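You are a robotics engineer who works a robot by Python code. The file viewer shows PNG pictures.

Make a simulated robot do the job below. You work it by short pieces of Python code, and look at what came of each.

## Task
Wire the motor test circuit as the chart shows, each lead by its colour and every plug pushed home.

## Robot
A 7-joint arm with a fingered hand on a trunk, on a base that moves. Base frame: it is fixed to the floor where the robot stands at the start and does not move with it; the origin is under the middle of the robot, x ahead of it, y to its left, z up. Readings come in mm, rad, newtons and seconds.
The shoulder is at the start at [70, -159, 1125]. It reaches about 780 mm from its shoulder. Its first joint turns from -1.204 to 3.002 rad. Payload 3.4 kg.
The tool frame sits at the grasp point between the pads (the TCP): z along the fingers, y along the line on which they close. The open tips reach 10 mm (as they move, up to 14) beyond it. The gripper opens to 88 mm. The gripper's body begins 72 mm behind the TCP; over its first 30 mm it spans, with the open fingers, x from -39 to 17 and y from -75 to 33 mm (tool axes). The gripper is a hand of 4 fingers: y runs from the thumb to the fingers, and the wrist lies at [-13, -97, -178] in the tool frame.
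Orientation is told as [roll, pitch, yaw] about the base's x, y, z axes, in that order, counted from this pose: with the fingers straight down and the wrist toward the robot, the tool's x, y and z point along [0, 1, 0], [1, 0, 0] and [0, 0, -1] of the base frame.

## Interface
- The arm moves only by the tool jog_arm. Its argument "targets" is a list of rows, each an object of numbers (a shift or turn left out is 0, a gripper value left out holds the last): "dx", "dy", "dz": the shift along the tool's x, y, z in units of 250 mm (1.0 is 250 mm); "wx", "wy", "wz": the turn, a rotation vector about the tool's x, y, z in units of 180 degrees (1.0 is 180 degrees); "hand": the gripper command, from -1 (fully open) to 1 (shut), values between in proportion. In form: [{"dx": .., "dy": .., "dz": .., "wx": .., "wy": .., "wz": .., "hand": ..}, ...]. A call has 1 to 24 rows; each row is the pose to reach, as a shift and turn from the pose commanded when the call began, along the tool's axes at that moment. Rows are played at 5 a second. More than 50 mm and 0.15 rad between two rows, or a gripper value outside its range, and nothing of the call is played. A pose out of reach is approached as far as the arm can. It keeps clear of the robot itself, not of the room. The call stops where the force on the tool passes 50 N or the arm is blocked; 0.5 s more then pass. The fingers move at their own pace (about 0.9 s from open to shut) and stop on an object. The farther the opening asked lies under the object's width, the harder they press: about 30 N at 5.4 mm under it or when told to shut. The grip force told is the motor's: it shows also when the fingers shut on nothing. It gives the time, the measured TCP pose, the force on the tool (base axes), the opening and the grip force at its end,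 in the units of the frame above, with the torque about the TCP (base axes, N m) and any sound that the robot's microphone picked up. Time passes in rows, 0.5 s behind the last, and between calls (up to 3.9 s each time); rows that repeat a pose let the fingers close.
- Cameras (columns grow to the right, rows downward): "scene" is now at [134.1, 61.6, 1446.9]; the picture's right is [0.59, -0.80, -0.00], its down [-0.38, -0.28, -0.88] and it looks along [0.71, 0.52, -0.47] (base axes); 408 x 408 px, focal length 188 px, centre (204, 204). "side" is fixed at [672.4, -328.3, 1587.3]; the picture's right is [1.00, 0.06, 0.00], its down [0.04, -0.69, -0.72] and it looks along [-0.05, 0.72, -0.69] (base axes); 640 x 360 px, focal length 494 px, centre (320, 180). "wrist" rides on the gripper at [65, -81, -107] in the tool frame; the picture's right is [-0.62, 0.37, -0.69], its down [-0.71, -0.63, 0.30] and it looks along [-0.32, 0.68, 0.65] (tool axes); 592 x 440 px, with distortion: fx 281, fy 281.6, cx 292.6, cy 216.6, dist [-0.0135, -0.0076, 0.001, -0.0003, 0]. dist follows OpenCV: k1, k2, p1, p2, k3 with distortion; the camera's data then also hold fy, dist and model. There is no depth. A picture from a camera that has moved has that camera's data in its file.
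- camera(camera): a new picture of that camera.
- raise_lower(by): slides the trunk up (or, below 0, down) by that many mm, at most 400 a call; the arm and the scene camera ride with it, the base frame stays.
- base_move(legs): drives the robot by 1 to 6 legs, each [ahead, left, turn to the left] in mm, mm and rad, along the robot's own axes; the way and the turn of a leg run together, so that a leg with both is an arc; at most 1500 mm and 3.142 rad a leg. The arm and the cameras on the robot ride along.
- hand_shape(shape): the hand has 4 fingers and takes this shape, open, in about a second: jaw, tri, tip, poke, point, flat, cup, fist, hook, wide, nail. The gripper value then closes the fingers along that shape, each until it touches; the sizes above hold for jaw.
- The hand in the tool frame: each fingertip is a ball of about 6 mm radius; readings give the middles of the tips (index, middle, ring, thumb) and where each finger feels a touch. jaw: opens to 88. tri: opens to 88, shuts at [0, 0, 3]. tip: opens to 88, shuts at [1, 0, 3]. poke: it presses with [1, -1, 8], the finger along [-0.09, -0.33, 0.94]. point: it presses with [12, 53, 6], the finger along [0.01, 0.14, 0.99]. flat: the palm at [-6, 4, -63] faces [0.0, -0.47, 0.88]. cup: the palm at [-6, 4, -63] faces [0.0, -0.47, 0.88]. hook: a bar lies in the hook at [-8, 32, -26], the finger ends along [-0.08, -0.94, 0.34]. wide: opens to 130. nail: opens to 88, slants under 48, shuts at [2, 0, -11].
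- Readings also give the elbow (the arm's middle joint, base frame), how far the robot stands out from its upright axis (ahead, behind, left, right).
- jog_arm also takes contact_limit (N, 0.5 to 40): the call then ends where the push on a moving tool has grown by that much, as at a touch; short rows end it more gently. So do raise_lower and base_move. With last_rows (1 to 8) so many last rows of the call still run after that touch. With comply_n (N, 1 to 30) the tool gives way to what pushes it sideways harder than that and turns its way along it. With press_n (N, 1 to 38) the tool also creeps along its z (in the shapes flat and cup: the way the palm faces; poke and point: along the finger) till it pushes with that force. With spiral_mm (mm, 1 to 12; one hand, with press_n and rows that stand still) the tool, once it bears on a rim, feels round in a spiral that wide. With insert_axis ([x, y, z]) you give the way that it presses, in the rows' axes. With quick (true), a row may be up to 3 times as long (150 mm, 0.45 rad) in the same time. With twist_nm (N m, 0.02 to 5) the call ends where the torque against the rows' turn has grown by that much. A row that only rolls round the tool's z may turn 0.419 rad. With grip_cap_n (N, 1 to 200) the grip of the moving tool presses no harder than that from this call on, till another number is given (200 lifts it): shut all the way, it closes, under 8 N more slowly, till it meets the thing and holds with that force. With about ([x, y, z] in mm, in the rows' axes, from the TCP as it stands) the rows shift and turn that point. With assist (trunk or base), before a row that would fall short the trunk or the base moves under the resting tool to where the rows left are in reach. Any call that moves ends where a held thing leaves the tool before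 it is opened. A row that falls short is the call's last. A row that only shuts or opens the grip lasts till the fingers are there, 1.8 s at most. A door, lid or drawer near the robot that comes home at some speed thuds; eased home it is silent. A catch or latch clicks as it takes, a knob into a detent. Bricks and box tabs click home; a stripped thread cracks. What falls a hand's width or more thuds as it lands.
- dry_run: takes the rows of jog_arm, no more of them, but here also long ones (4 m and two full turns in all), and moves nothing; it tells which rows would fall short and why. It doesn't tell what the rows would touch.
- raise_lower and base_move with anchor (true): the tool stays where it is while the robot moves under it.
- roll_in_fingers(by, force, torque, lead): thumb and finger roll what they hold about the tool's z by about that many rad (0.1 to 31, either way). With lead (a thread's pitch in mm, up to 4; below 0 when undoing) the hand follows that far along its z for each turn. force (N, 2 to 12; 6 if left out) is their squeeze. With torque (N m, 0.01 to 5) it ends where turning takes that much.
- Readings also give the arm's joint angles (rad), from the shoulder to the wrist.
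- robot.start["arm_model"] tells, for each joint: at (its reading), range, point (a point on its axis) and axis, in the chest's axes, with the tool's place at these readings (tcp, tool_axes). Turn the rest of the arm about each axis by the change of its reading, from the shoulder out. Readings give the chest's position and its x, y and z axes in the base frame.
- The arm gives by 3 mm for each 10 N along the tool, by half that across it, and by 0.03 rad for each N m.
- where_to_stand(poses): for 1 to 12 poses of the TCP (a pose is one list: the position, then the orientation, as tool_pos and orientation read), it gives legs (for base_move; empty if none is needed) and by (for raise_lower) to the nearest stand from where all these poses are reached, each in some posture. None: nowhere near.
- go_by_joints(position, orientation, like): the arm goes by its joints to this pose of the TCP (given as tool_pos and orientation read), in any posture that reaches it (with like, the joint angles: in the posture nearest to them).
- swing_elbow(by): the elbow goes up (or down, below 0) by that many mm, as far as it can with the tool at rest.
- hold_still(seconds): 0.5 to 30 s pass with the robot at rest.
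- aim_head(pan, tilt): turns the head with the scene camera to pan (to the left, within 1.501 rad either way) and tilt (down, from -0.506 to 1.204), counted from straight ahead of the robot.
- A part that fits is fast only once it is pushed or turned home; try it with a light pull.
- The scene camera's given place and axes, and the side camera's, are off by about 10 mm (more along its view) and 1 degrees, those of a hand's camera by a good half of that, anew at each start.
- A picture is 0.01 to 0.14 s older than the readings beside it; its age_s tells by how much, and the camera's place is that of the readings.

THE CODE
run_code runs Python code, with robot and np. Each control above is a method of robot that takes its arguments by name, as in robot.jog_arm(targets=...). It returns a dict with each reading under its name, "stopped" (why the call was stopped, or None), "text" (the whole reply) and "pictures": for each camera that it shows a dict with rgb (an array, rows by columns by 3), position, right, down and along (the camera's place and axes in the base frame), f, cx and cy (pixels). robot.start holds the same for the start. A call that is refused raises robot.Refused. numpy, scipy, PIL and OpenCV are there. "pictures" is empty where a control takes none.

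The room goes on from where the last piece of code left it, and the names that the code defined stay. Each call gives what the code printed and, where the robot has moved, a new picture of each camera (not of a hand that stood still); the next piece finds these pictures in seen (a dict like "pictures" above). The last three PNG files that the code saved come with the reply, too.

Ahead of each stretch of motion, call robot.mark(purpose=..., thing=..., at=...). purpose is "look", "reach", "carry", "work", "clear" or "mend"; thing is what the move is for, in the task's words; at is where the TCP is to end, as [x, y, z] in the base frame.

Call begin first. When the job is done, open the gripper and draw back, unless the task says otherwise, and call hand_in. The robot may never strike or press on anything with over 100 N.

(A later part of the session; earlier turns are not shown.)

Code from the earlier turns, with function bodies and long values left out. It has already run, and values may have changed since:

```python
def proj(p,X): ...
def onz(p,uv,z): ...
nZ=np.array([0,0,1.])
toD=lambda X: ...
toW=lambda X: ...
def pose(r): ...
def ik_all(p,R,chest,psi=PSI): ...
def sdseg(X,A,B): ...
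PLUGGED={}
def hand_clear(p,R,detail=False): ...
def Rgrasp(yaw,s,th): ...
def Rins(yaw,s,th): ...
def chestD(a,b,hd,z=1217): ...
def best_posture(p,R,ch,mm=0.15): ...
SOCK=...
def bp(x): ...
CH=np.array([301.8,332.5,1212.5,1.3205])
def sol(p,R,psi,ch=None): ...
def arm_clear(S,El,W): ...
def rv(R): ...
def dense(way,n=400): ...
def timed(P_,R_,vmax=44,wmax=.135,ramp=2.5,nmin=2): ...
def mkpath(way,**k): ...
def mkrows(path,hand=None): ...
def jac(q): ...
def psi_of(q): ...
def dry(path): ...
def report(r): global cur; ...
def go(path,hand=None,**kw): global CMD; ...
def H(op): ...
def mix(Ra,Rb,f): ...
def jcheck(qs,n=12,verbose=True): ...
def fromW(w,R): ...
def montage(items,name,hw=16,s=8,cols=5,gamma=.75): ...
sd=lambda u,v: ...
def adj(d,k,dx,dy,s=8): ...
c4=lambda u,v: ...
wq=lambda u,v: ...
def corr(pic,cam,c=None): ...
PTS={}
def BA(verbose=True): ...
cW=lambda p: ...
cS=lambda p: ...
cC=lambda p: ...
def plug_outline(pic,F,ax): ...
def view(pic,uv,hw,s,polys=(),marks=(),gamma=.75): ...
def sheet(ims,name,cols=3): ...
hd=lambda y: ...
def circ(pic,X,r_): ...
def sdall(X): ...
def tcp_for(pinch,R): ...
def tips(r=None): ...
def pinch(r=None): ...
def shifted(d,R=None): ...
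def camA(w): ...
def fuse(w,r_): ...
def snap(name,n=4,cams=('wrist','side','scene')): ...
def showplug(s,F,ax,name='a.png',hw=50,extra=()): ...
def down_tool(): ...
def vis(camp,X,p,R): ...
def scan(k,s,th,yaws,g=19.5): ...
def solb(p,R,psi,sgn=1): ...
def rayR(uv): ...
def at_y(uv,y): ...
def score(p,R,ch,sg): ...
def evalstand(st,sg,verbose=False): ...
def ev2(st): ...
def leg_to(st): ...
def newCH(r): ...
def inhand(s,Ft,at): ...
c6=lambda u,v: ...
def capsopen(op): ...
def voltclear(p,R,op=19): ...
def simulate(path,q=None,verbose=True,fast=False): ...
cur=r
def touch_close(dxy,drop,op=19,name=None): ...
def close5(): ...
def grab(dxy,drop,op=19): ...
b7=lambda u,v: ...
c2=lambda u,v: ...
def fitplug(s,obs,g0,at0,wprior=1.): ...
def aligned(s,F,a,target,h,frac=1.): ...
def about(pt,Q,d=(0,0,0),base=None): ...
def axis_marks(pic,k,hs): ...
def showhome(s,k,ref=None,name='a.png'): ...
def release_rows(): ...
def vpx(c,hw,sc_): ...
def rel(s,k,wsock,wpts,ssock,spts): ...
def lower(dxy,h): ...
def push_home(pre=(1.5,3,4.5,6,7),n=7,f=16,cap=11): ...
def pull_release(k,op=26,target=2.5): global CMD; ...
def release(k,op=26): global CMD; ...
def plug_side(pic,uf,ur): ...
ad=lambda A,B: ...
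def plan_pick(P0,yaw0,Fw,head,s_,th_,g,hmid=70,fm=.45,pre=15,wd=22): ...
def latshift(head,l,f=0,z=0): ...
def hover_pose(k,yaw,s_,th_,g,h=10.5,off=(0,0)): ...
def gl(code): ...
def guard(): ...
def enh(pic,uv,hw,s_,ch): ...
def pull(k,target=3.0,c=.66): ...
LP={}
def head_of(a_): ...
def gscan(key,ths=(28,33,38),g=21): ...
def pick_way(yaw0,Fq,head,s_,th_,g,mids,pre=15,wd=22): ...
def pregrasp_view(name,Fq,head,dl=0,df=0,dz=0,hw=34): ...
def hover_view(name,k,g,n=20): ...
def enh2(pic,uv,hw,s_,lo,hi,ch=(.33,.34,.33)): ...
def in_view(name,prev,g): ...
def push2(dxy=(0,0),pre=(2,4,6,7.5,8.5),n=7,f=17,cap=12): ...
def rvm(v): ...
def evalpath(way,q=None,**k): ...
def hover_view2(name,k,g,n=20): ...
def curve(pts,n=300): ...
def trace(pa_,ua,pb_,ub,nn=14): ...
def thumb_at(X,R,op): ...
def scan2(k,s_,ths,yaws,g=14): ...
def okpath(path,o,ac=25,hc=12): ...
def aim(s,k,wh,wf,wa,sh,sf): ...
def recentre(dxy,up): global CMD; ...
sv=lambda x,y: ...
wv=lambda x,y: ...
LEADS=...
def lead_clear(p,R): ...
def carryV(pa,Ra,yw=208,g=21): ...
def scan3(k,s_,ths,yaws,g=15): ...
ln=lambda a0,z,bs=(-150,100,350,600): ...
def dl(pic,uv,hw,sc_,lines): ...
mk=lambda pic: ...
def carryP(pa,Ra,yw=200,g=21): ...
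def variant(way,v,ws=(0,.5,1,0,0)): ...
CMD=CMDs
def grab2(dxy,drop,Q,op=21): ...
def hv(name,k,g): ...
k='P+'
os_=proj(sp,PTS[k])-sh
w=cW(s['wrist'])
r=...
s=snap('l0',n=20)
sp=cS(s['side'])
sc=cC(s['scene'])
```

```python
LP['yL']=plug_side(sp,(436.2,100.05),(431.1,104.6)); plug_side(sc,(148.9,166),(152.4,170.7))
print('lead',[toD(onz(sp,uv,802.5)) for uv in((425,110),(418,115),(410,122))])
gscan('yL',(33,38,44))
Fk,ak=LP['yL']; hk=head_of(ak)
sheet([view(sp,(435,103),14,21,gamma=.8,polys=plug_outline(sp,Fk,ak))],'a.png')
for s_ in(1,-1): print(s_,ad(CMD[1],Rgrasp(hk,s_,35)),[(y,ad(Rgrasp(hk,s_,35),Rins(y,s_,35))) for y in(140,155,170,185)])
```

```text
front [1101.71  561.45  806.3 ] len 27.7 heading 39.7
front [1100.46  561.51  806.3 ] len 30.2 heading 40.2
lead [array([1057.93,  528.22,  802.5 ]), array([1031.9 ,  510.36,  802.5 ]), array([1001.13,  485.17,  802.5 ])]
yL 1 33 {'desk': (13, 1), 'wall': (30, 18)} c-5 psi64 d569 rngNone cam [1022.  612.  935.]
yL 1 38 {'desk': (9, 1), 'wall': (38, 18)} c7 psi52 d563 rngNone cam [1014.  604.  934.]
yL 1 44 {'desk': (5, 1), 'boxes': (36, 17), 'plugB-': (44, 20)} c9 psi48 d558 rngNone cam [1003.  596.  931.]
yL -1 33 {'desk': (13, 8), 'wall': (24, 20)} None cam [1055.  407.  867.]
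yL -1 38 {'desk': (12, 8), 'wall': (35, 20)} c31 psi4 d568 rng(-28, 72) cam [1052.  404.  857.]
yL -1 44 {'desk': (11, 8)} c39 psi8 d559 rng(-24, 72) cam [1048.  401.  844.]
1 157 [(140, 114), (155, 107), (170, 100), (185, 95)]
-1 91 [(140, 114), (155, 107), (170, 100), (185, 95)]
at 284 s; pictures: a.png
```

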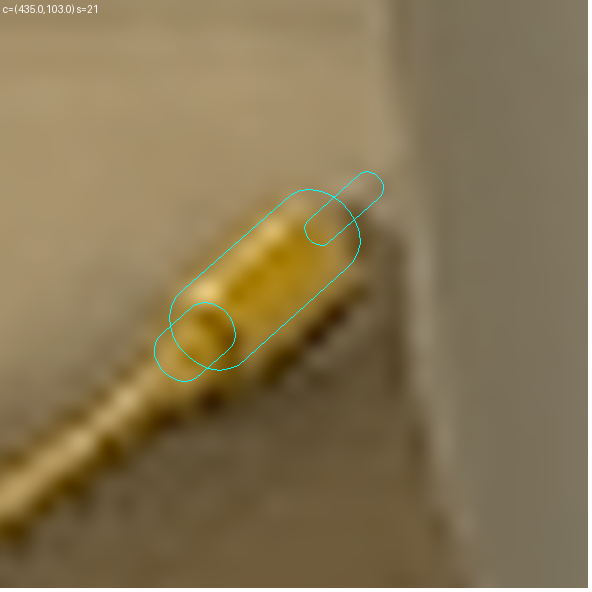

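```python
hk=40
for s_,th_ in((-1,42),(-1,46),(1,42)):
    R=Rgrasp(hk,s_,th_); p=tcp_for(Fk-hd(hk)*21.5+[0,0,1.2],R); print(s_,th_,hand_clear(p,R,True))
    for ps in(-40,-25,-10,5,20,35,50,65):
        o=ik_all(p,R,CH,np.radians([float(ps)])); c=arm_clear(o[3],o[1][:1],o[4])[0]
        print('  ',ps,round(c),solb(p,R,ps,1),solb(p,R,ps,-1)[4:])
print(cur['joint angles'],cur['robot x, y, heading'],cur['stands out'],toD(CH[:3]))
```

```text
-1 42 {'desk': (11, 8), 'wall': (42, 20)}
   -40 22 [ 1.33 -0.31 -0.7   0.62 -1.1   0.97  0.11] [ 2.04 -0.97 -3.03]
   -25 30 [ 1.38 -0.24 -0.44  0.62 -1.33  0.89  0.07] [ 1.81 -0.89 -3.07]
   -10 35 [ 1.4  -0.17 -0.18  0.62 -1.57  0.82  0.06] [ 1.57 -0.82 -3.08]
   5 37 [ 1.41 -0.08  0.06  0.62 -1.83  0.74  0.08] [ 1.31 -0.74 -3.07]
   20 36 [ 1.39 -0.    0.31  0.62 -2.12  0.67  0.12] [ 1.02 -0.67 -3.02]
   35 33 [ 1.36  0.07  0.56  0.62 -2.44  0.61  0.21] [ 0.7  -0.61 -2.93]
   50 27 [ 1.31  0.13  0.82  0.62 -2.79  0.57  0.33] [ 0.35 -0.57 -2.81]
   65 20 [1.24 0.18 1.08 0.62 3.12 0.55 0.48] [-0.02 -0.55 -2.67]
-1 46 {'desk': (10, 8)}
   -40 23 [ 1.34 -0.33 -0.69  0.69 -1.    0.98 -0.03] [ 2.14 -0.98  3.11]
   -25 32 [ 1.39 -0.26 -0.43  0.69 -1.22  0.9  -0.08] [ 1.93 -0.9   3.06]
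   -10 38 [ 1.42 -0.17 -0.18  0.69 -1.44  0.82 -0.11] [ 1.7  -0.82  3.03]
   5 40 [ 1.42 -0.08  0.07  0.69 -1.69  0.73 -0.11] [ 1.45 -0.73  3.03]
   20 39 [ 1.41  0.01  0.31  0.69 -1.97  0.65 -0.08] [ 1.18 -0.65  3.07]
   35 35 [ 1.37  0.09  0.56  0.69 -2.28  0.58  0.  ] [ 0.86 -0.58 -3.14]
   50 29 [ 1.31  0.16  0.81  0.69 -2.63  0.52  0.13] [ 0.51 -0.52 -3.01]
   65 21 [ 1.24  0.22  1.07  0.69 -3.03  0.49  0.3 ] [ 0.11 -0.49 -2.84]
1 42 {'desk': (7, 1), 'boxes': (40, 17), 'wall': (45, 18)}
   -40 -27 [ 1.25 -0.71 -0.83  0.68  2.52  0.61 -0.15] [-0.62 -0.61  3.  ]
   -25 -14 [ 1.32 -0.64 -0.54  0.68  2.19  0.67 -0.04] [-0.95 -0.67  3.1 ]
   -10 -2 [ 1.36 -0.56 -0.27  0.68  1.9   0.74  0.01] [-1.25 -0.74 -3.13]
   5 8 [ 1.38 -0.47 -0.01  0.68  1.63  0.83  0.04] [-1.51 -0.83 -3.1 ]
   20 15 [ 1.36 -0.38  0.23  0.68  1.39  0.91  0.03] [-1.75 -0.91 -3.11]
   35 15 [ 1.33 -0.3   0.47  0.68  1.16  0.99  0.  ] [-1.98 -0.99 -3.14]
   50 10 [ 1.28 -0.23  0.7   0.68  0.94  1.06 -0.05] [-2.2  -1.06  3.09]
   65 2 [ 1.22 -0.17  0.93  0.68  0.72  1.13 -0.11] [-2.42 -1.13  3.03]
[1.796, 0.101, -0.105, 1.543, -2.435, 1.29, 1.285] [420.1, 384.2, 0.677] [505.0, 251.0, 266.0, 283.0] [ 504.05  265.62 1209.4 ]
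at 284 s; pictures: none, as the robot has not moved
```

```python
LEADS['yellow']=[(830,286,878),(832,300,902),(845,335,902),(875,375,875),(915,410,845),(960,450,812),(1001,485,803),(1058,528,803)]
r=release('P+',op=24)
R=Rgrasp(hk,-1,43); p=tcp_for(Fk-hd(hk)*21.5+[0,0,1.2],R); pa,Ra=CMD
way=[(pa-hd(197)*22+[0,0,22],Ra),(toW([915,335,922]),mix(Ra,R,.35)),(toW([1020,465,895]),mix(Ra,R,.85)),(p+toW([-4,-4,42]),R),(p+[0,0,15],R)]
path=mkpath(way); o=simulate(path); dry(path)
for (p_,R_),x in zip(path[::2],o[::2]): lc=lead_clear(p_,R_); print(np.round(toD(p_)),round(x[3]),hand_clear(p_,R_,True),lc['yellow'],lc['black'])
print(robot.dry_run(targets=mkrows(path[-20:]+[(p-[0,0,3],R)]))['text'].split('\nfingertips')[0])
def carryA(pa,Ra,yw=175,g=21.5,th_=43):
    pH,RH=hover_pose('A-',yw,-1,th_,g,h=11)
    return [(pa+toW([-2,-2,25]),Ra),(toW([1030,490,890]),mix(Ra,RH,.25)),(toW([935,405,922]),mix(Ra,RH,.75)),(pH-hd(yw)*26+[0,0,22],RH),(pH,RH)]
CMDs=CMD; CMD=(p,R)
for yw in(165,175,185):
    p2,o2,hc2,ac2,qm2,er2=evalpath(carryA(p,R,yw),q=o[-1][0],vmax=40,wmax=.125); pH,RH=p2[-1]
    print(yw,len(p2),'psi',round(o2[-1][1]),np.round(o2[-1][0],2),'arm',round(ac2),'qm',round(float(qm2),2),hand_clear(pH-[0,0,30],RH,True),lead_clear(pH,RH)['black'],lead_clear(pH-[0,0,30],RH)['black'])
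CMD=CMDs
```

```text
stopped None | tcpD [831.54 287.49 869.2 ] | err [-1.52 -1.05 -1.41] [-0.09 -0.09  0.06] | F [ 0.92 -0.45  0.5 ] M [-0.03, 0.01, 0.01] | open 22.6 0.0 | q [ 1.8   0.1  -0.11  1.54 -2.44  1.29  1.28] psi -5 trunk 1209
    mean force: [-0.02, -0.16, -0.17]
    fingertips: [[-0.1, 18.0, 4.5], [-6.6, -2.6, -40.7], [-21.0, -6.7, -45.8], [0.5, -18.9, 1.8]]
    joints allow a turn about the tool's z of: [1.222, -1.222]
0 [837. 289. 875.] [ 1.81  0.1  -0.11  1.53 -2.44  1.32  1.3 ] psi-6 h16 a89 e0 (-76, 128)
3 [887. 313. 915.] [ 1.98  0.1  -0.1   1.54 -2.44  1.28  1.22] psi-3 h64 a61 e0 (-88, 128)
6 [918. 337. 922.] [ 2.12  0.14 -0.04  1.66 -2.4   1.03  0.94] psi2 h77 a74 e0 (-92, 128)
9 [959. 384. 916.] [ 2.13  0.21  0.1   1.67 -2.34  0.76  0.64] psi12 h86 a83 e0 (-92, 128)
12 [1012.  454.  898.] [ 1.96  0.29  0.33  1.52 -2.27  0.51  0.27] psi25 h82 a79 e0 (-88, 116)
15 [1078.  540.  857.] [ 1.58  0.15  0.52  0.97 -2.27  0.52  0.06] psi33 h49 a46 e0 (-76, 104)
17 [1084.  547.  825.] [ 1.44  0.08  0.49  0.74 -2.28  0.59  0.1 ] psi31 h26 a41 e0 (-68, 96)
rows 18 min hand 16 min arm 41 qm 0.42 maxerr 0.3
dry: every row is in reach
[837. 289. 875.] 89 {'boxes': (24, 1), 'motor': (32, 10), 'plugP-': (29, 9), 'plugP+': (16, 8)} 1 31
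[876. 305. 907.] 61 {} 30 68
[897. 320. 919.] 65 {} 50 83
[918. 337. 922.] 74 {} 64 88
[944. 365. 919.] 81 {} 76 93
[975. 405. 911.] 83 {} 86 108
[1012.  454.  898.] 79 {} 97 128
[1057.  513.  877.] 59 {} 77 150
[1084.  546.  833.] 41 {'desk': (34, 8), 'wall': (44, 20)} 40 162
every row is in reach
165 19 psi 15 [ 1.95  0.3   0.12  1.85 -2.03  0.83  1.27] arm 41 qm 0.47 {'boxes': (12, 1), 'plugA+': (22, 8), 'plugP+': (44, 11)} 17 -3
175 18 psi 9 [ 1.93  0.18  0.08  1.74 -2.14  0.96  1.34] arm 41 qm 0.47 {'boxes': (12, 1), 'plugA+': (18, 8)} 13 -5
185 18 psi 5 [ 1.9   0.08  0.06  1.63 -2.24  1.08  1.37] arm 41 qm 0.47 {'boxes': (12, 1), 'plugA+': (13, 7)} 9 -5
at 286 s; pictures: scene, wrist, side
```

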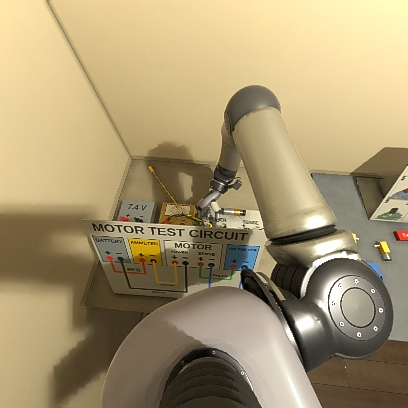

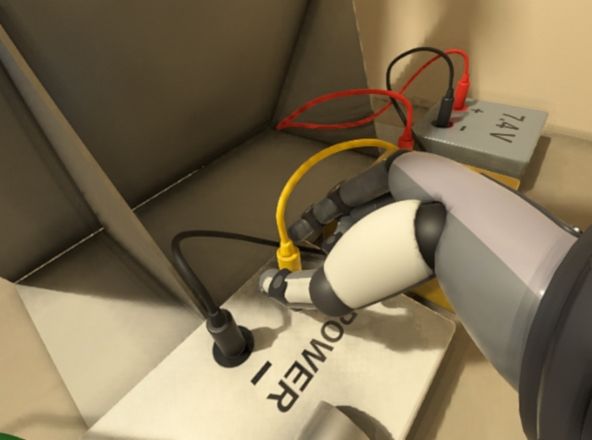

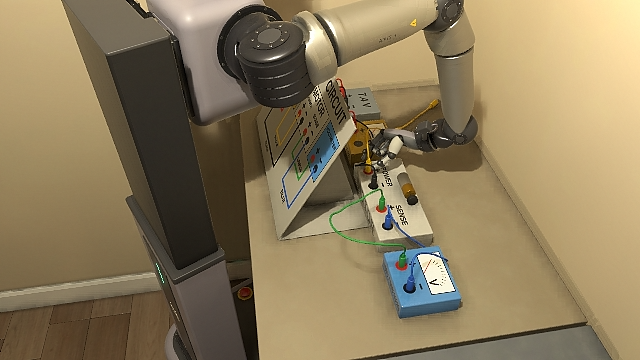

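```python
way[0]=(pa+hd(10)*25+[0,0,19],Ra); path=mkpath(way); o=simulate(path,verbose=False)
if okpath(path,o):
    robot.mark(purpose='reach',thing='second yellow plug',at=[round(x) for x in way[-1][0]])
    n=len(path); r=go(path,hand=[H(24)]*6+[H(21)]*(n-6))
    s=snap('l1',n=16); pregrasp_view('l1',Fk,hk)
```

```text
stopped None | tcpD [1083.55  546.64  825.6 ] | err [-0.4   0.09  0.85] [-0.01 -0.35  0.18] | F [-0.53  0.35  0.  ] M [0.0, -0.02, -0.01] | open 23.2 0.1 | q [ 1.46  0.08  0.49  0.76 -2.27  0.58  0.09] psi 31 trunk 1209
    fingertips: [[1.4, 15.8, 2.7], [-6.6, -2.6, -40.7], [-21.0, -6.7, -45.8], [0.1, -17.0, 2.1]]
    joints allow a turn about the tool's z of: [4.014, -0.873]
pinch rel: along -22.5 left -0.1 up 16.8
at 290 s; pictures: scene, wrist, side, a.png
```

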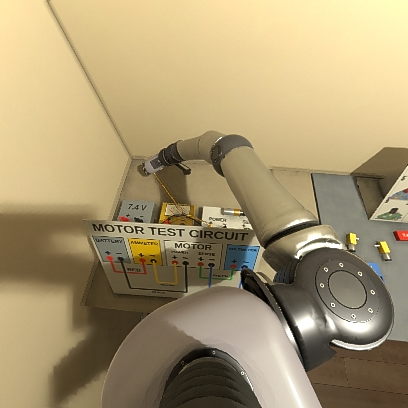

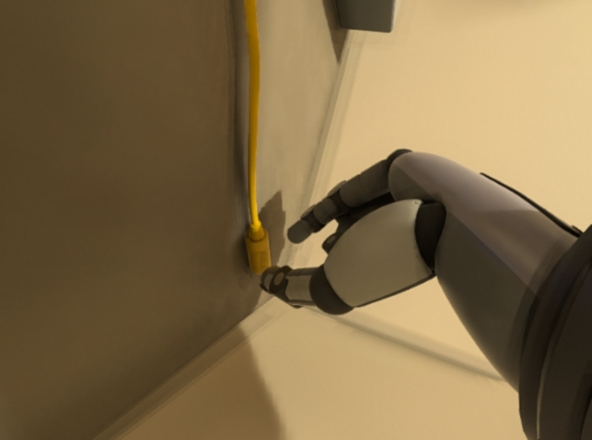

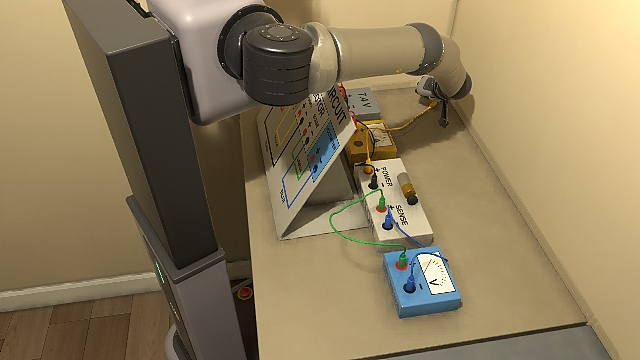

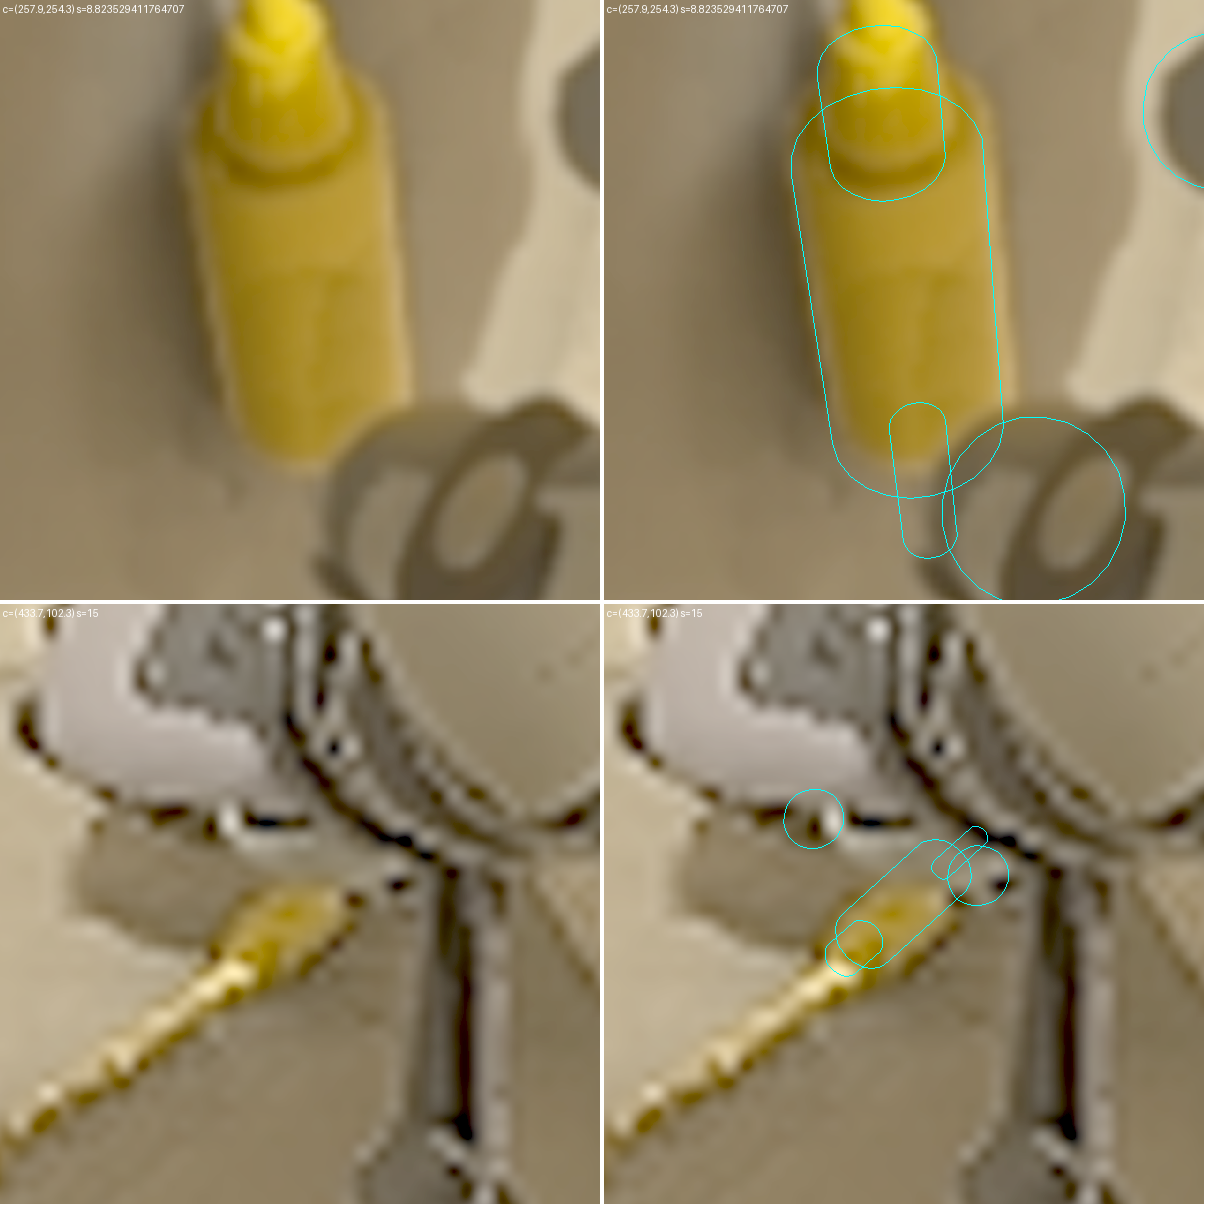

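```python
Q=rvm(hd(hk)*np.radians(1.5))
if (Q@CMD[1]@np.array([0,-1.,0]))[2]>0: Q=Q.T
d=toD(latshift(hk,1.5,0.2))
robot.mark(purpose='reach',thing='second yellow plug',at=[round(x) for x in CMD[0]+toW([d[0],d[1],-15])])
r=grab2(d[:2],14.8,Q,op=21)
th=np.radians(43); Ft=np.array([0.6,0,3.2]); at=np.array([-np.cos(th),0,np.sin(th)])
s=snap('l2',n=16); w=cW(s['wrist']); F,ax=inhand(s,Ft+21.5*at,at); print(toD(F),toD(ax),toD(Fk),proj(w,F+11.5*ax))
sheet([view(w,(284,268),42,7,gamma=.5,polys=plug_outline(w,F,ax)),view(w,(286,288),14,21,gamma=.6)],'a.png',2)
```

```text
stopped None | tcpD [1082.34  549.54  808.6 ] | err [0. 0. 0.] [0. 0. 0.] | F [-0.68  0.18  3.7 ] M [0.03, 0.03, 0.02] | open 17.9 4.9 | q [ 1.36  0.04  0.47  0.61 -2.27  0.65  0.12] psi 30 trunk 1209
    mean force: [-0.22, 0.07, 4.14]
    fingertips: [[1.6, 11.6, 2.0], [-6.8, -3.1, -46.9], [-20.5, -4.1, -53.6], [-1.3, -10.0, 0.2]]
    touch: [[2.3, 8.9, 6.1], -, -, [1.7, -8.6, 5.3]]
    joints allow a turn about the tool's z of: [3.84, -0.524]
[[1074.96  558.57  806.35]
 [1089.64  542.59  809.08]]
[1100.14  564.1   805.54] [0.76 0.65 0.  ] [1101.71  561.45  806.3 ] [284.47 286.72]
at 292 s; pictures: scene, wrist, side, a.png
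```

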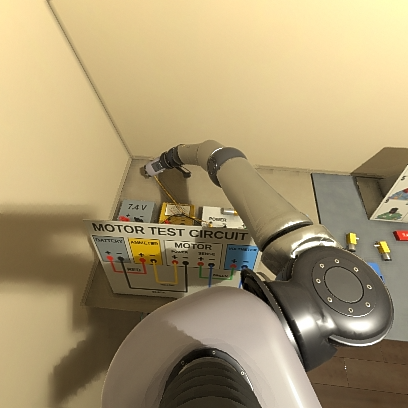

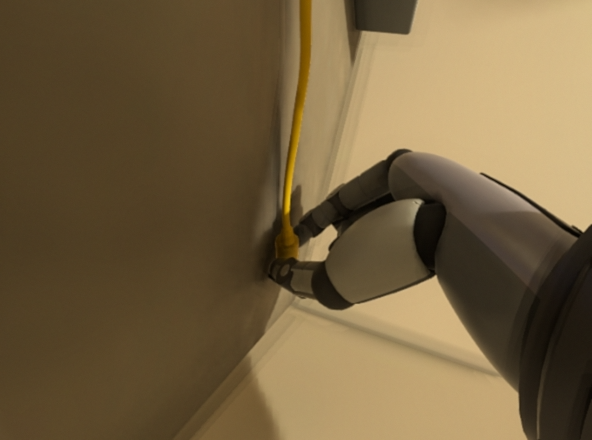

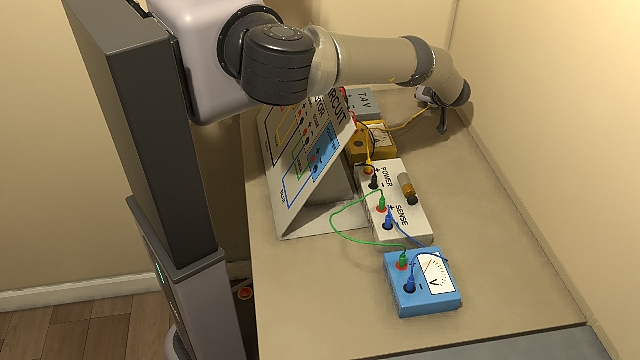

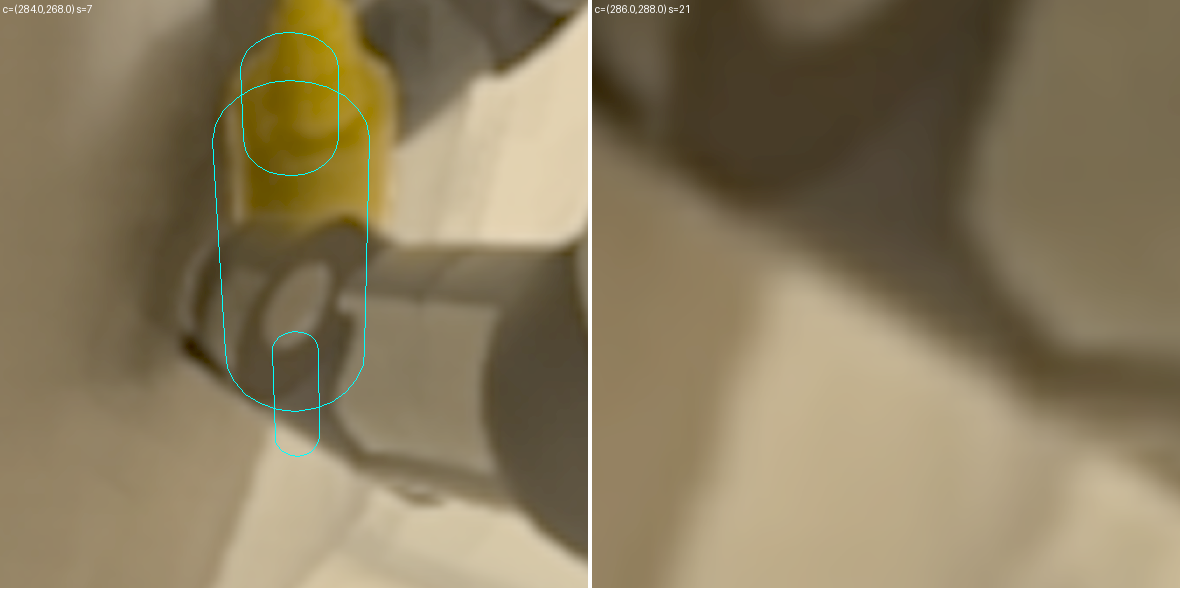

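```python
r=go([shifted([0,0,z]) for z in(1,1.8,1.8,1.8,1.8)],hand=1,grip_cap_n=5.5); print(toD(tips())[[0,3]]); CMD=pose(r)
s=snap('l3',n=16); w=cW(s['wrist']); F,ax=inhand(s,Ft+21.5*at,at); print(toD(F),toD(ax))
sheet([view(w,(284,268),42,7,gamma=.5,polys=plug_outline(w,F,ax)),view(w,(286,288),14,21,gamma=.6)],'a.png',2)
```

```text
stopped None | tcpD [1082.76  547.57  808.5 ] | err [ 0.42 -1.97 -1.9 ] [ 0.03 -0.12 -0.  ] | F [ 0.56 -0.25  2.3 ] M [0.01, -0.04, -0.03] | open 16.6 3.9 | q [ 1.36  0.05  0.47  0.62 -2.27  0.65  0.12] psi 29 trunk 1209
    mean force: [-0.41, 0.35, 1.4]
    fingertips: [[1.6, 11.6, 2.0], [-7.0, -2.9, -45.2], [-20.9, -4.8, -52.7], [-1.1, -11.3, 1.6]]
    touch: [[2.4, 10.0, 6.2], -, -, [1.0, -10.9, 7.4]]
    joints allow a turn about the tool's z of: [3.84, -0.524]
[[1075.38  556.6   806.24]
 [1091.49  540.18  807.8 ]]
[1101.03  562.44  806.06] [0.76 0.65 0.  ]
at 294 s; pictures: scene, wrist, side, a.png
```

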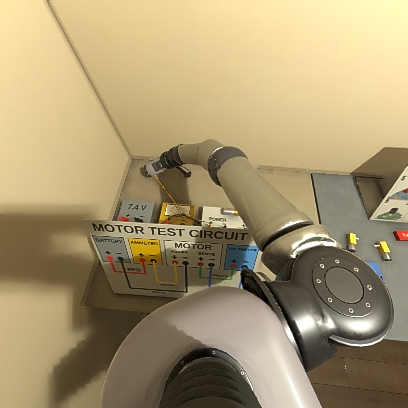

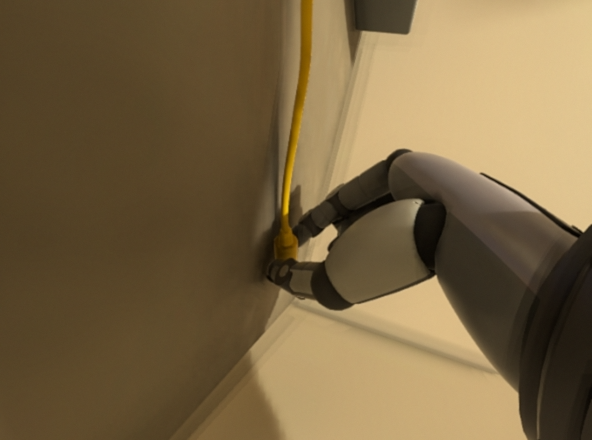

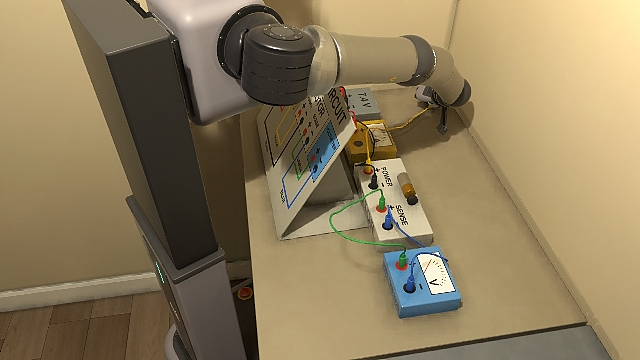

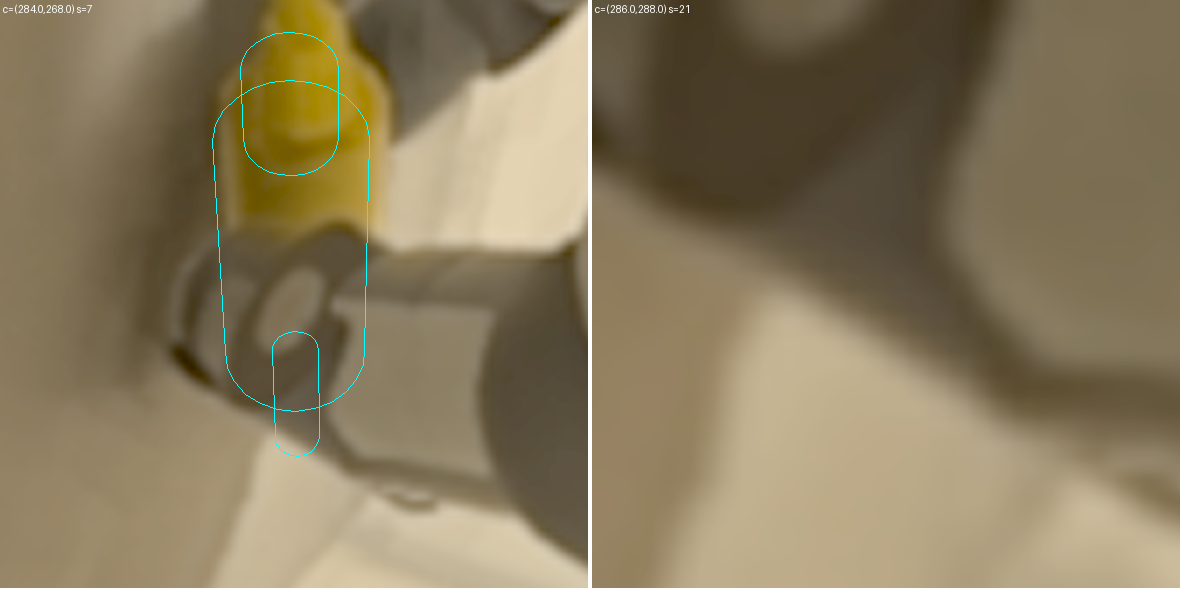

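```python
r=go([shifted([0,0,z]) for z in(.7,1.3,1.3,1.3,1.3)],hand=1,grip_cap_n=6.5); print(toD(tips())[[0,3]]); CMD=pose(r)
s=snap('l4',n=16); w=cW(s['wrist']); F,ax=inhand(s,Ft+21.5*at,at); print(toD(F),toD(ax))
sheet([view(w,(284,268),42,7,gamma=.5,polys=plug_outline(w,F,ax)),view(w,(286,288),14,21,gamma=.6)],'a.png',2)
```

```text
stopped None | tcpD [1082.54  547.94  809.  ] | err [-0.21  0.37 -0.8 ] [-0.11  0.13 -0.05] | F [ 0.36 -0.2   0.7 ] M [0.05, 0.0, -0.01] | open 12.2 2.8 | q [ 1.37  0.05  0.47  0.63 -2.26  0.64  0.12] psi 30 trunk 1209
    mean force: [0.13, -0.34, 0.66]
    fingertips: [[0.2, 10.8, 3.0], [-7.7, -3.2, -44.3], [-21.2, -5.4, -51.4], [-1.1, -11.3, 1.6]]
    touch: [[2.2, 8.3, 4.8], -, -, [-0.3, -5.7, 3.3]]
    joints allow a turn about the tool's z of: [3.84, -0.524]
[[1076.99  557.46  806.94]
 [1091.27  540.54  808.3 ]]
[1100.31  563.21  806.6 ] [0.76 0.65 0.  ]
at 295 s; pictures: scene, wrist, side, a.png
```

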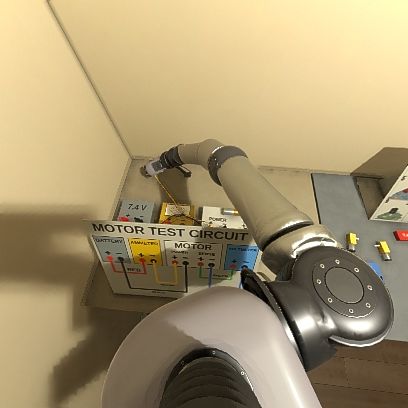

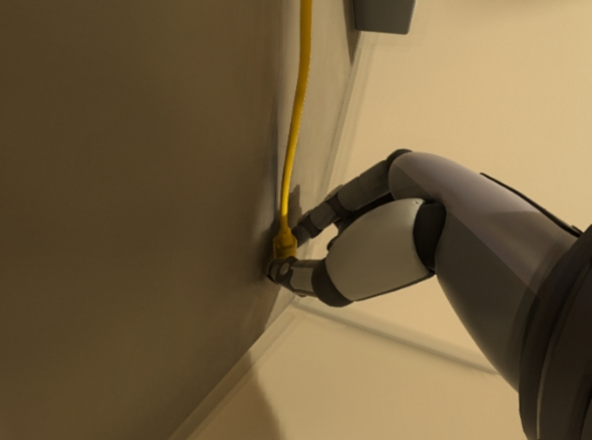

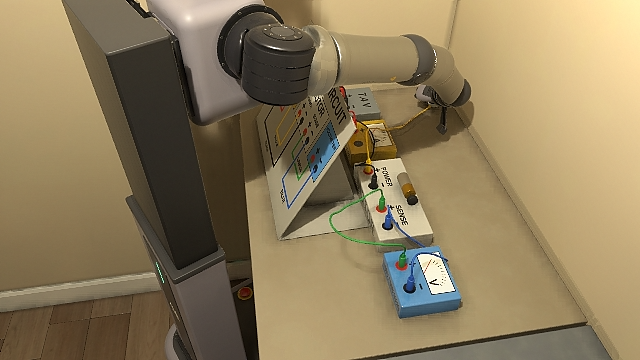

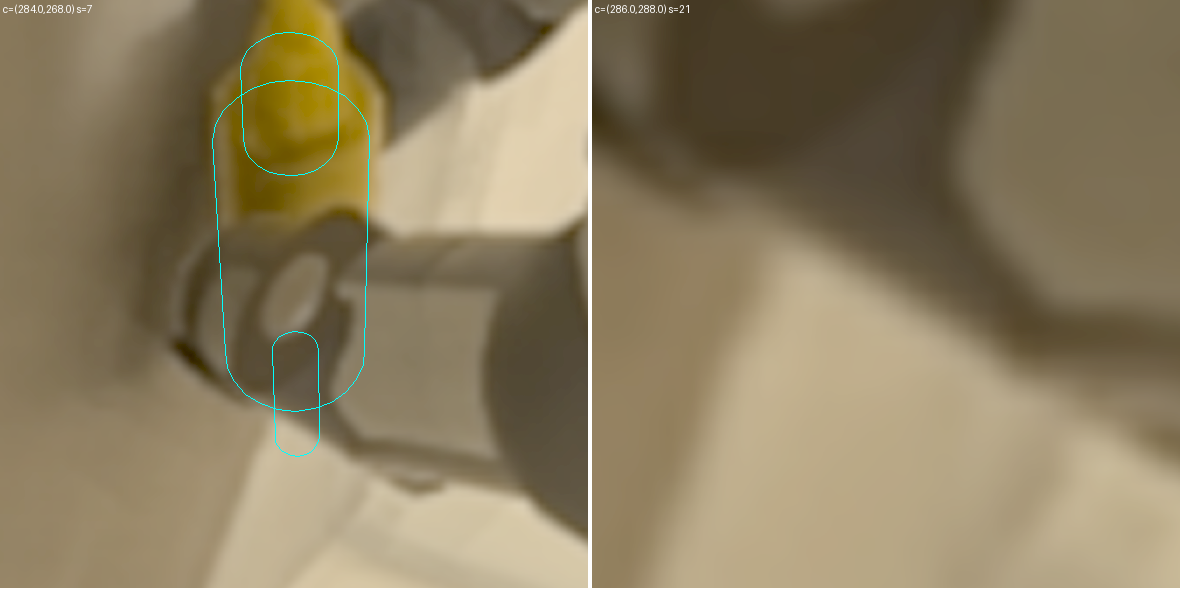

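```python
r=go([CMD]*3,hand=1,grip_cap_n=6,press_n=1.2,insert_axis=down_tool()); print(toD(tips())[[0,3]])
s=snap('l5',n=16); w=cW(s['wrist']); F,ax=inhand(s,Ft+19.5*at,at); print(toD(F),toD(ax))
sheet([view(w,(284,268),42,7,gamma=.5,polys=plug_outline(w,F,ax)),view(w,(286,288),14,21,gamma=.6)],'a.png',2)
```

```text
stopped None | tcpD [1082.69  548.1   810.2 ] | err [0. 0. 0.] [0. 0. 0.] | F [-0.02  0.73  0.7 ] M [0.02, 0.02, 0.0] | open 11.6 2.7 | q [ 1.37  0.05  0.47  0.63 -2.26  0.64  0.12] psi 30 trunk 1209
    mean force: [-0.45, 0.54, 0.74]
    fingertips: [[0.2, 10.8, 3.0], [-7.7, -3.2, -44.3], [-21.2, -5.4, -51.4], [-1.1, -11.3, 1.6]]
    touch: [[1.4, 7.7, 5.6], -, -, [0.1, -5.7, 3.3]]
    joints allow a turn about the tool's z of: [3.84, -0.524]
[[1077.14  557.62  808.14]
 [1091.42  540.71  809.5 ]]
[1098.8   562.02  807.21] [0.76 0.65 0.  ]
at 296 s; pictures: scene, wrist, side, a.png
```

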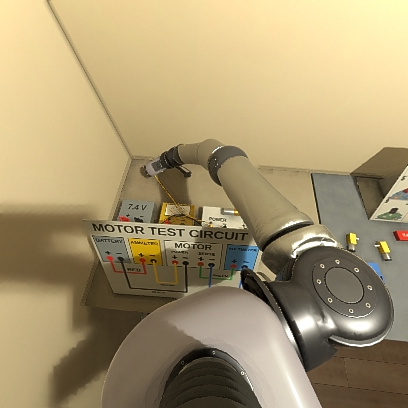

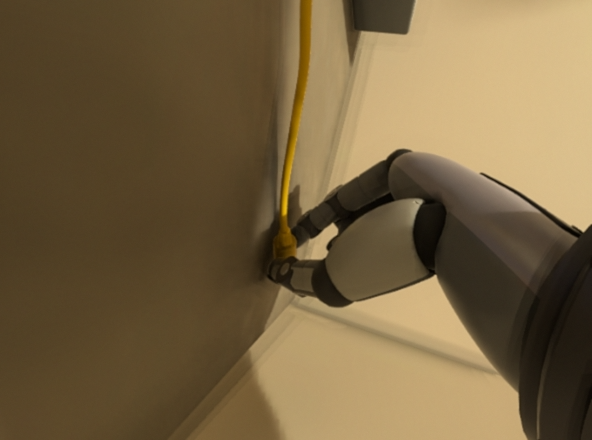

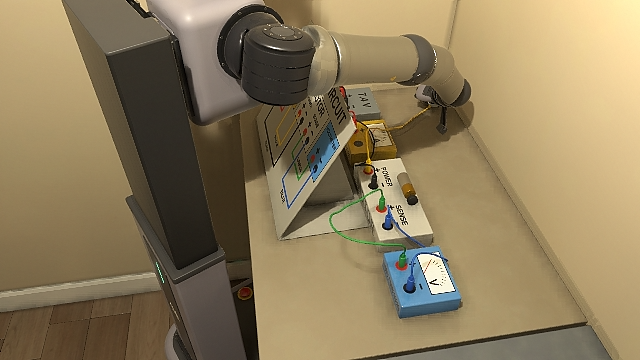

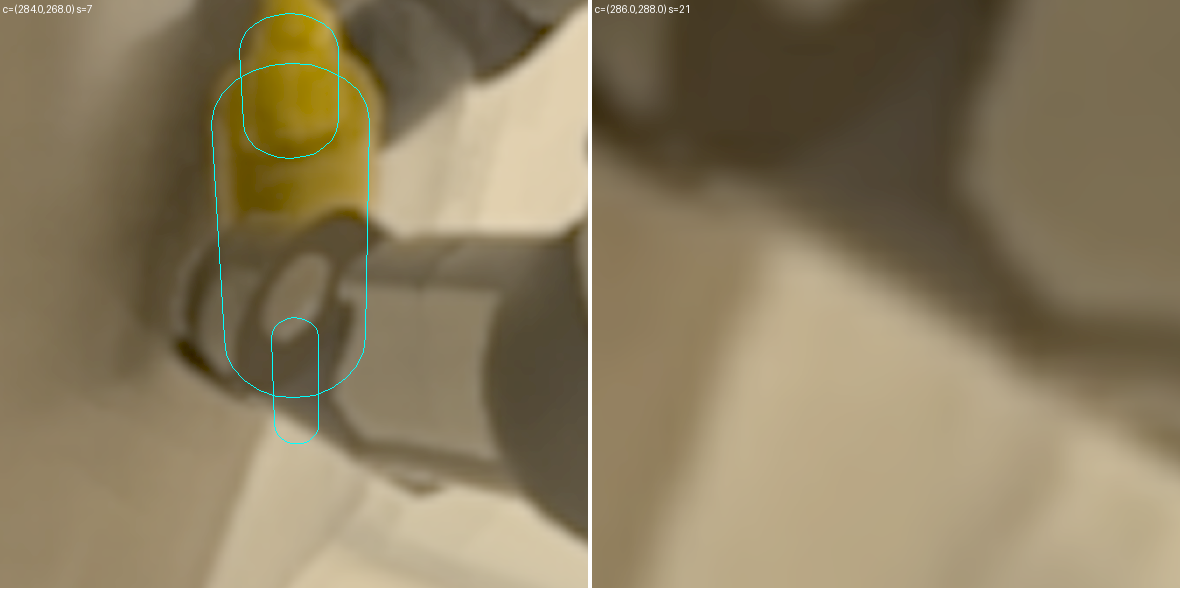

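```python
guard(); pa,Ra=CMD
pH,RH=hover_pose('A-',170,-1,43,19.5,h=11)
robot.mark(purpose='carry',thing='second yellow plug to ammeter - socket',at=[round(x) for x in pH])
r=go([shifted(toW([-.1*z,-.1*z,z])) for z in(5,13,21,25)],hand=1,grip_cap_n=6); print(toD(tips())[[0,3]])
s=snap('l6',n=12); w=cW(s['wrist']); F,ax=inhand(s,Ft+19.5*at,at)
sheet([view(w,(284,268),42,7,gamma=.5,polys=plug_outline(w,F,ax)),view(w,(286,288),14,21,gamma=.6)],'a.png',2)
```

```text
stopped None | tcpD [1079.98  546.44  834.1 ] | err [-0.21  0.83 -1.1 ] [0. 0. 0.] | F [ 0.02 -0.73 -0.2 ] M [-0.02, 0.02, 0.01] | open 11.6 2.7 | q [ 1.49  0.1   0.49  0.83 -2.23  0.58  0.06] psi 31 trunk 1209
    fingertips: [[0.2, 10.8, 3.0], [-7.7, -3.2, -44.3], [-21.2, -5.4, -51.4], [-1.1, -11.3, 1.6]]
    touch: [[1.2, 5.8, 3.1], -, -, [0.0, -6.1, 3.9]]
    joints allow a turn about the tool's z of: [6.283, -1.92]
[[1074.43  555.96  832.04]
 [1088.71  539.04  833.4 ]]
at 297 s; pictures: scene, wrist, side, a.png
```

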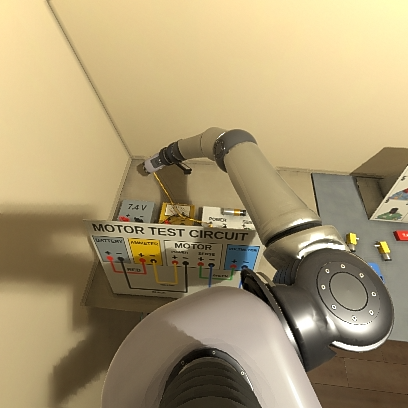

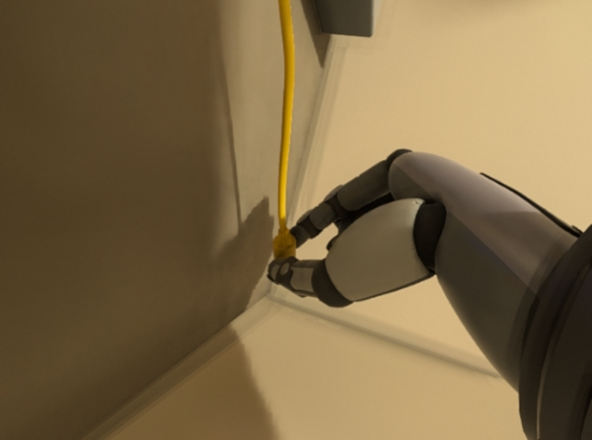

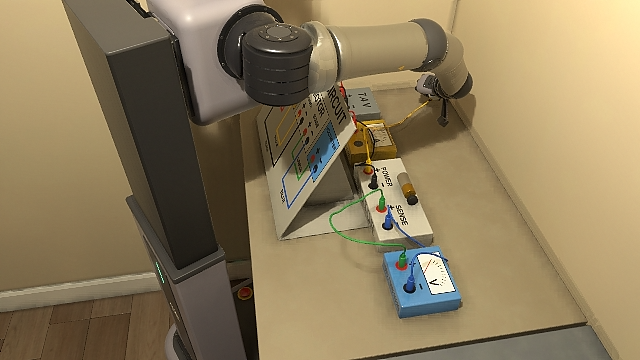

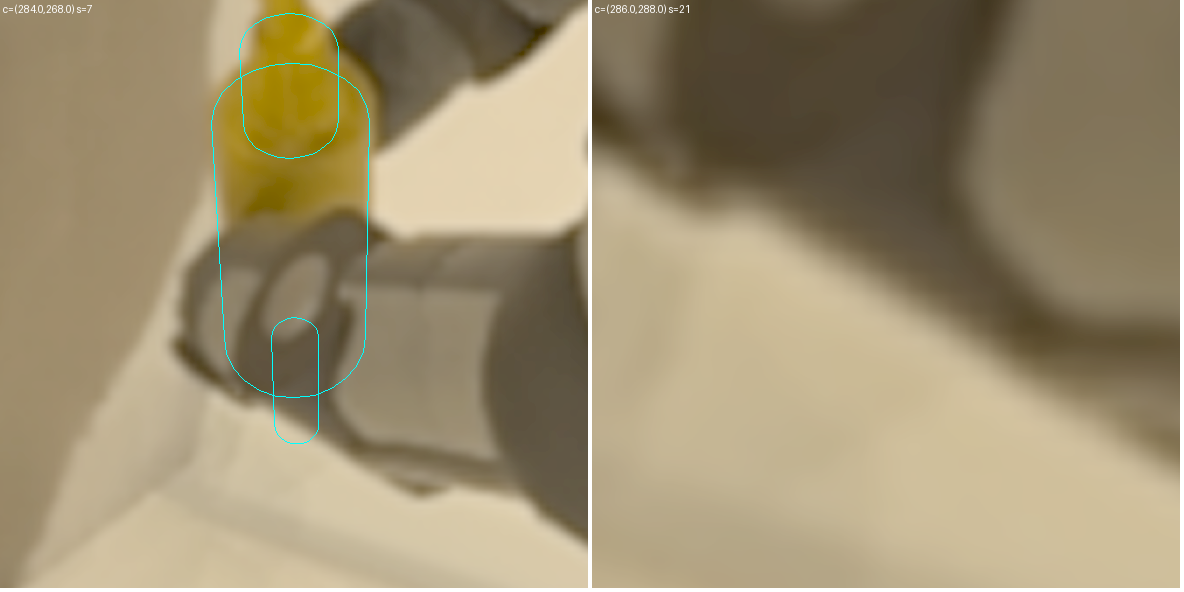

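```python
pa,Ra=CMD
way=[(toW([1035,497,885]),mix(Ra,RH,.22)),(toW([940,410,920]),mix(Ra,RH,.75)),(pH-hd(170)*26+[0,0,22],RH),(pH,RH)]
path=mkpath(way,vmax=38,wmax=.12); o=simulate(path); dry(path)
for (p_,R_),x in zip(path[::2],o[::2]):
    tip=toD(p_+R_@(Ft+33*at)); print(np.round(tip),round(x[3]),hand_clear(p_,R_,True),lead_clear(p_,R_)['black'],'pin-black',round(min(sdseg(tip[None],list(a_),list(b_))[0] for a_,b_ in zip(LEADS['black'][:-1],LEADS['black'][1:]))))
if okpath(path,o):
    r=go(path,hand=1,grip_cap_n=6); k='A-'; s,w,sp=hv('l7','A-',19.5)
```

```text
0 [1078.  543.  839.] [ 1.51  0.11  0.49  0.86 -2.23  0.58  0.08] psi31 h41 a43 e0 (-72, 100)
3 [1043.  506.  879.] [ 1.77  0.19  0.39  1.22 -2.2   0.56  0.33] psi26 h58 a55 e0 (-84, 108)
6 [1006.  467.  902.] [ 1.93  0.2   0.26  1.4  -2.19  0.67  0.66] psi19 h65 a62 e0 (-88, 116)
9 [973. 434. 916.] [ 2.01  0.18  0.16  1.49 -2.2   0.81  0.97] psi13 h66 a63 e0 (-92, 119)
12 [937. 408. 920.] [ 2.02  0.18  0.08  1.55 -2.19  0.94  1.22] psi9 h72 a69 e0 (-88, 124)
15 [886. 383. 914.] [ 2.    0.21  0.04  1.67 -2.15  1.01  1.39] psi8 h71 a96 e0 (-84, 128)
18 [835. 383. 886.] [ 1.93  0.23  0.09  1.79 -2.08  0.9   1.3 ] psi11 h24 a99 e0 (-72, 128)
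rows 19 min hand 24 min arm 43 qm 0.52 maxerr 0.1
dry: every row is in reach
[1104.  565.  835.] 43 {'desk': (41, 8)} 157 pin-black 272
[1084.  540.  857.] 51 {} 143 pin-black 248
[1057.  509.  873.] 58 {} 143 pin-black 220
[1030.  481.  881.] 62 {} 145 pin-black 189
[1004.  455.  886.] 63 {} 131 pin-black 157
[977. 432. 888.] 64 {} 115 pin-black 125
[947. 413. 887.] 69 {} 98 pin-black 92
[910. 394. 883.] 82 {} 75 pin-black 53
[852. 379. 871.] 113 {} 37 pin-black 14
[832. 384. 851.] 99 {'boxes': (40, 1), 'plugA+': (24, 8)} 13 pin-black 29
stopped None | tcpD [833.7  382.23 884.8 ] | err [-1.15 -1.04 -1.15] [-0.15 -0.17  0.05] | F [-0.22 -0.46  0.2 ] M [-0.02, 0.01, 0.05] | open 12.5 2.7 | q [ 1.93  0.22  0.09  1.8  -2.07  0.9   1.28] psi 11 trunk 1209
    fingertips: [[0.2, 10.8, 3.0], [-7.7, -3.2, -44.3], [-21.2, -5.4, -51.4], [-0.2, -9.9, 1.6]]
    touch: [[1.4, 7.1, 3.0], -, -, [0.4, -6.2, 3.0]]
    joints allow a turn about the tool's z of: [1.222, -2.967]
apex [-1.21 -0.83  9.05] w [286.67 293.57] [284.47 286.72] s [357.8  143.04]
at 301 s; pictures: scene, wrist, side, a.png
```

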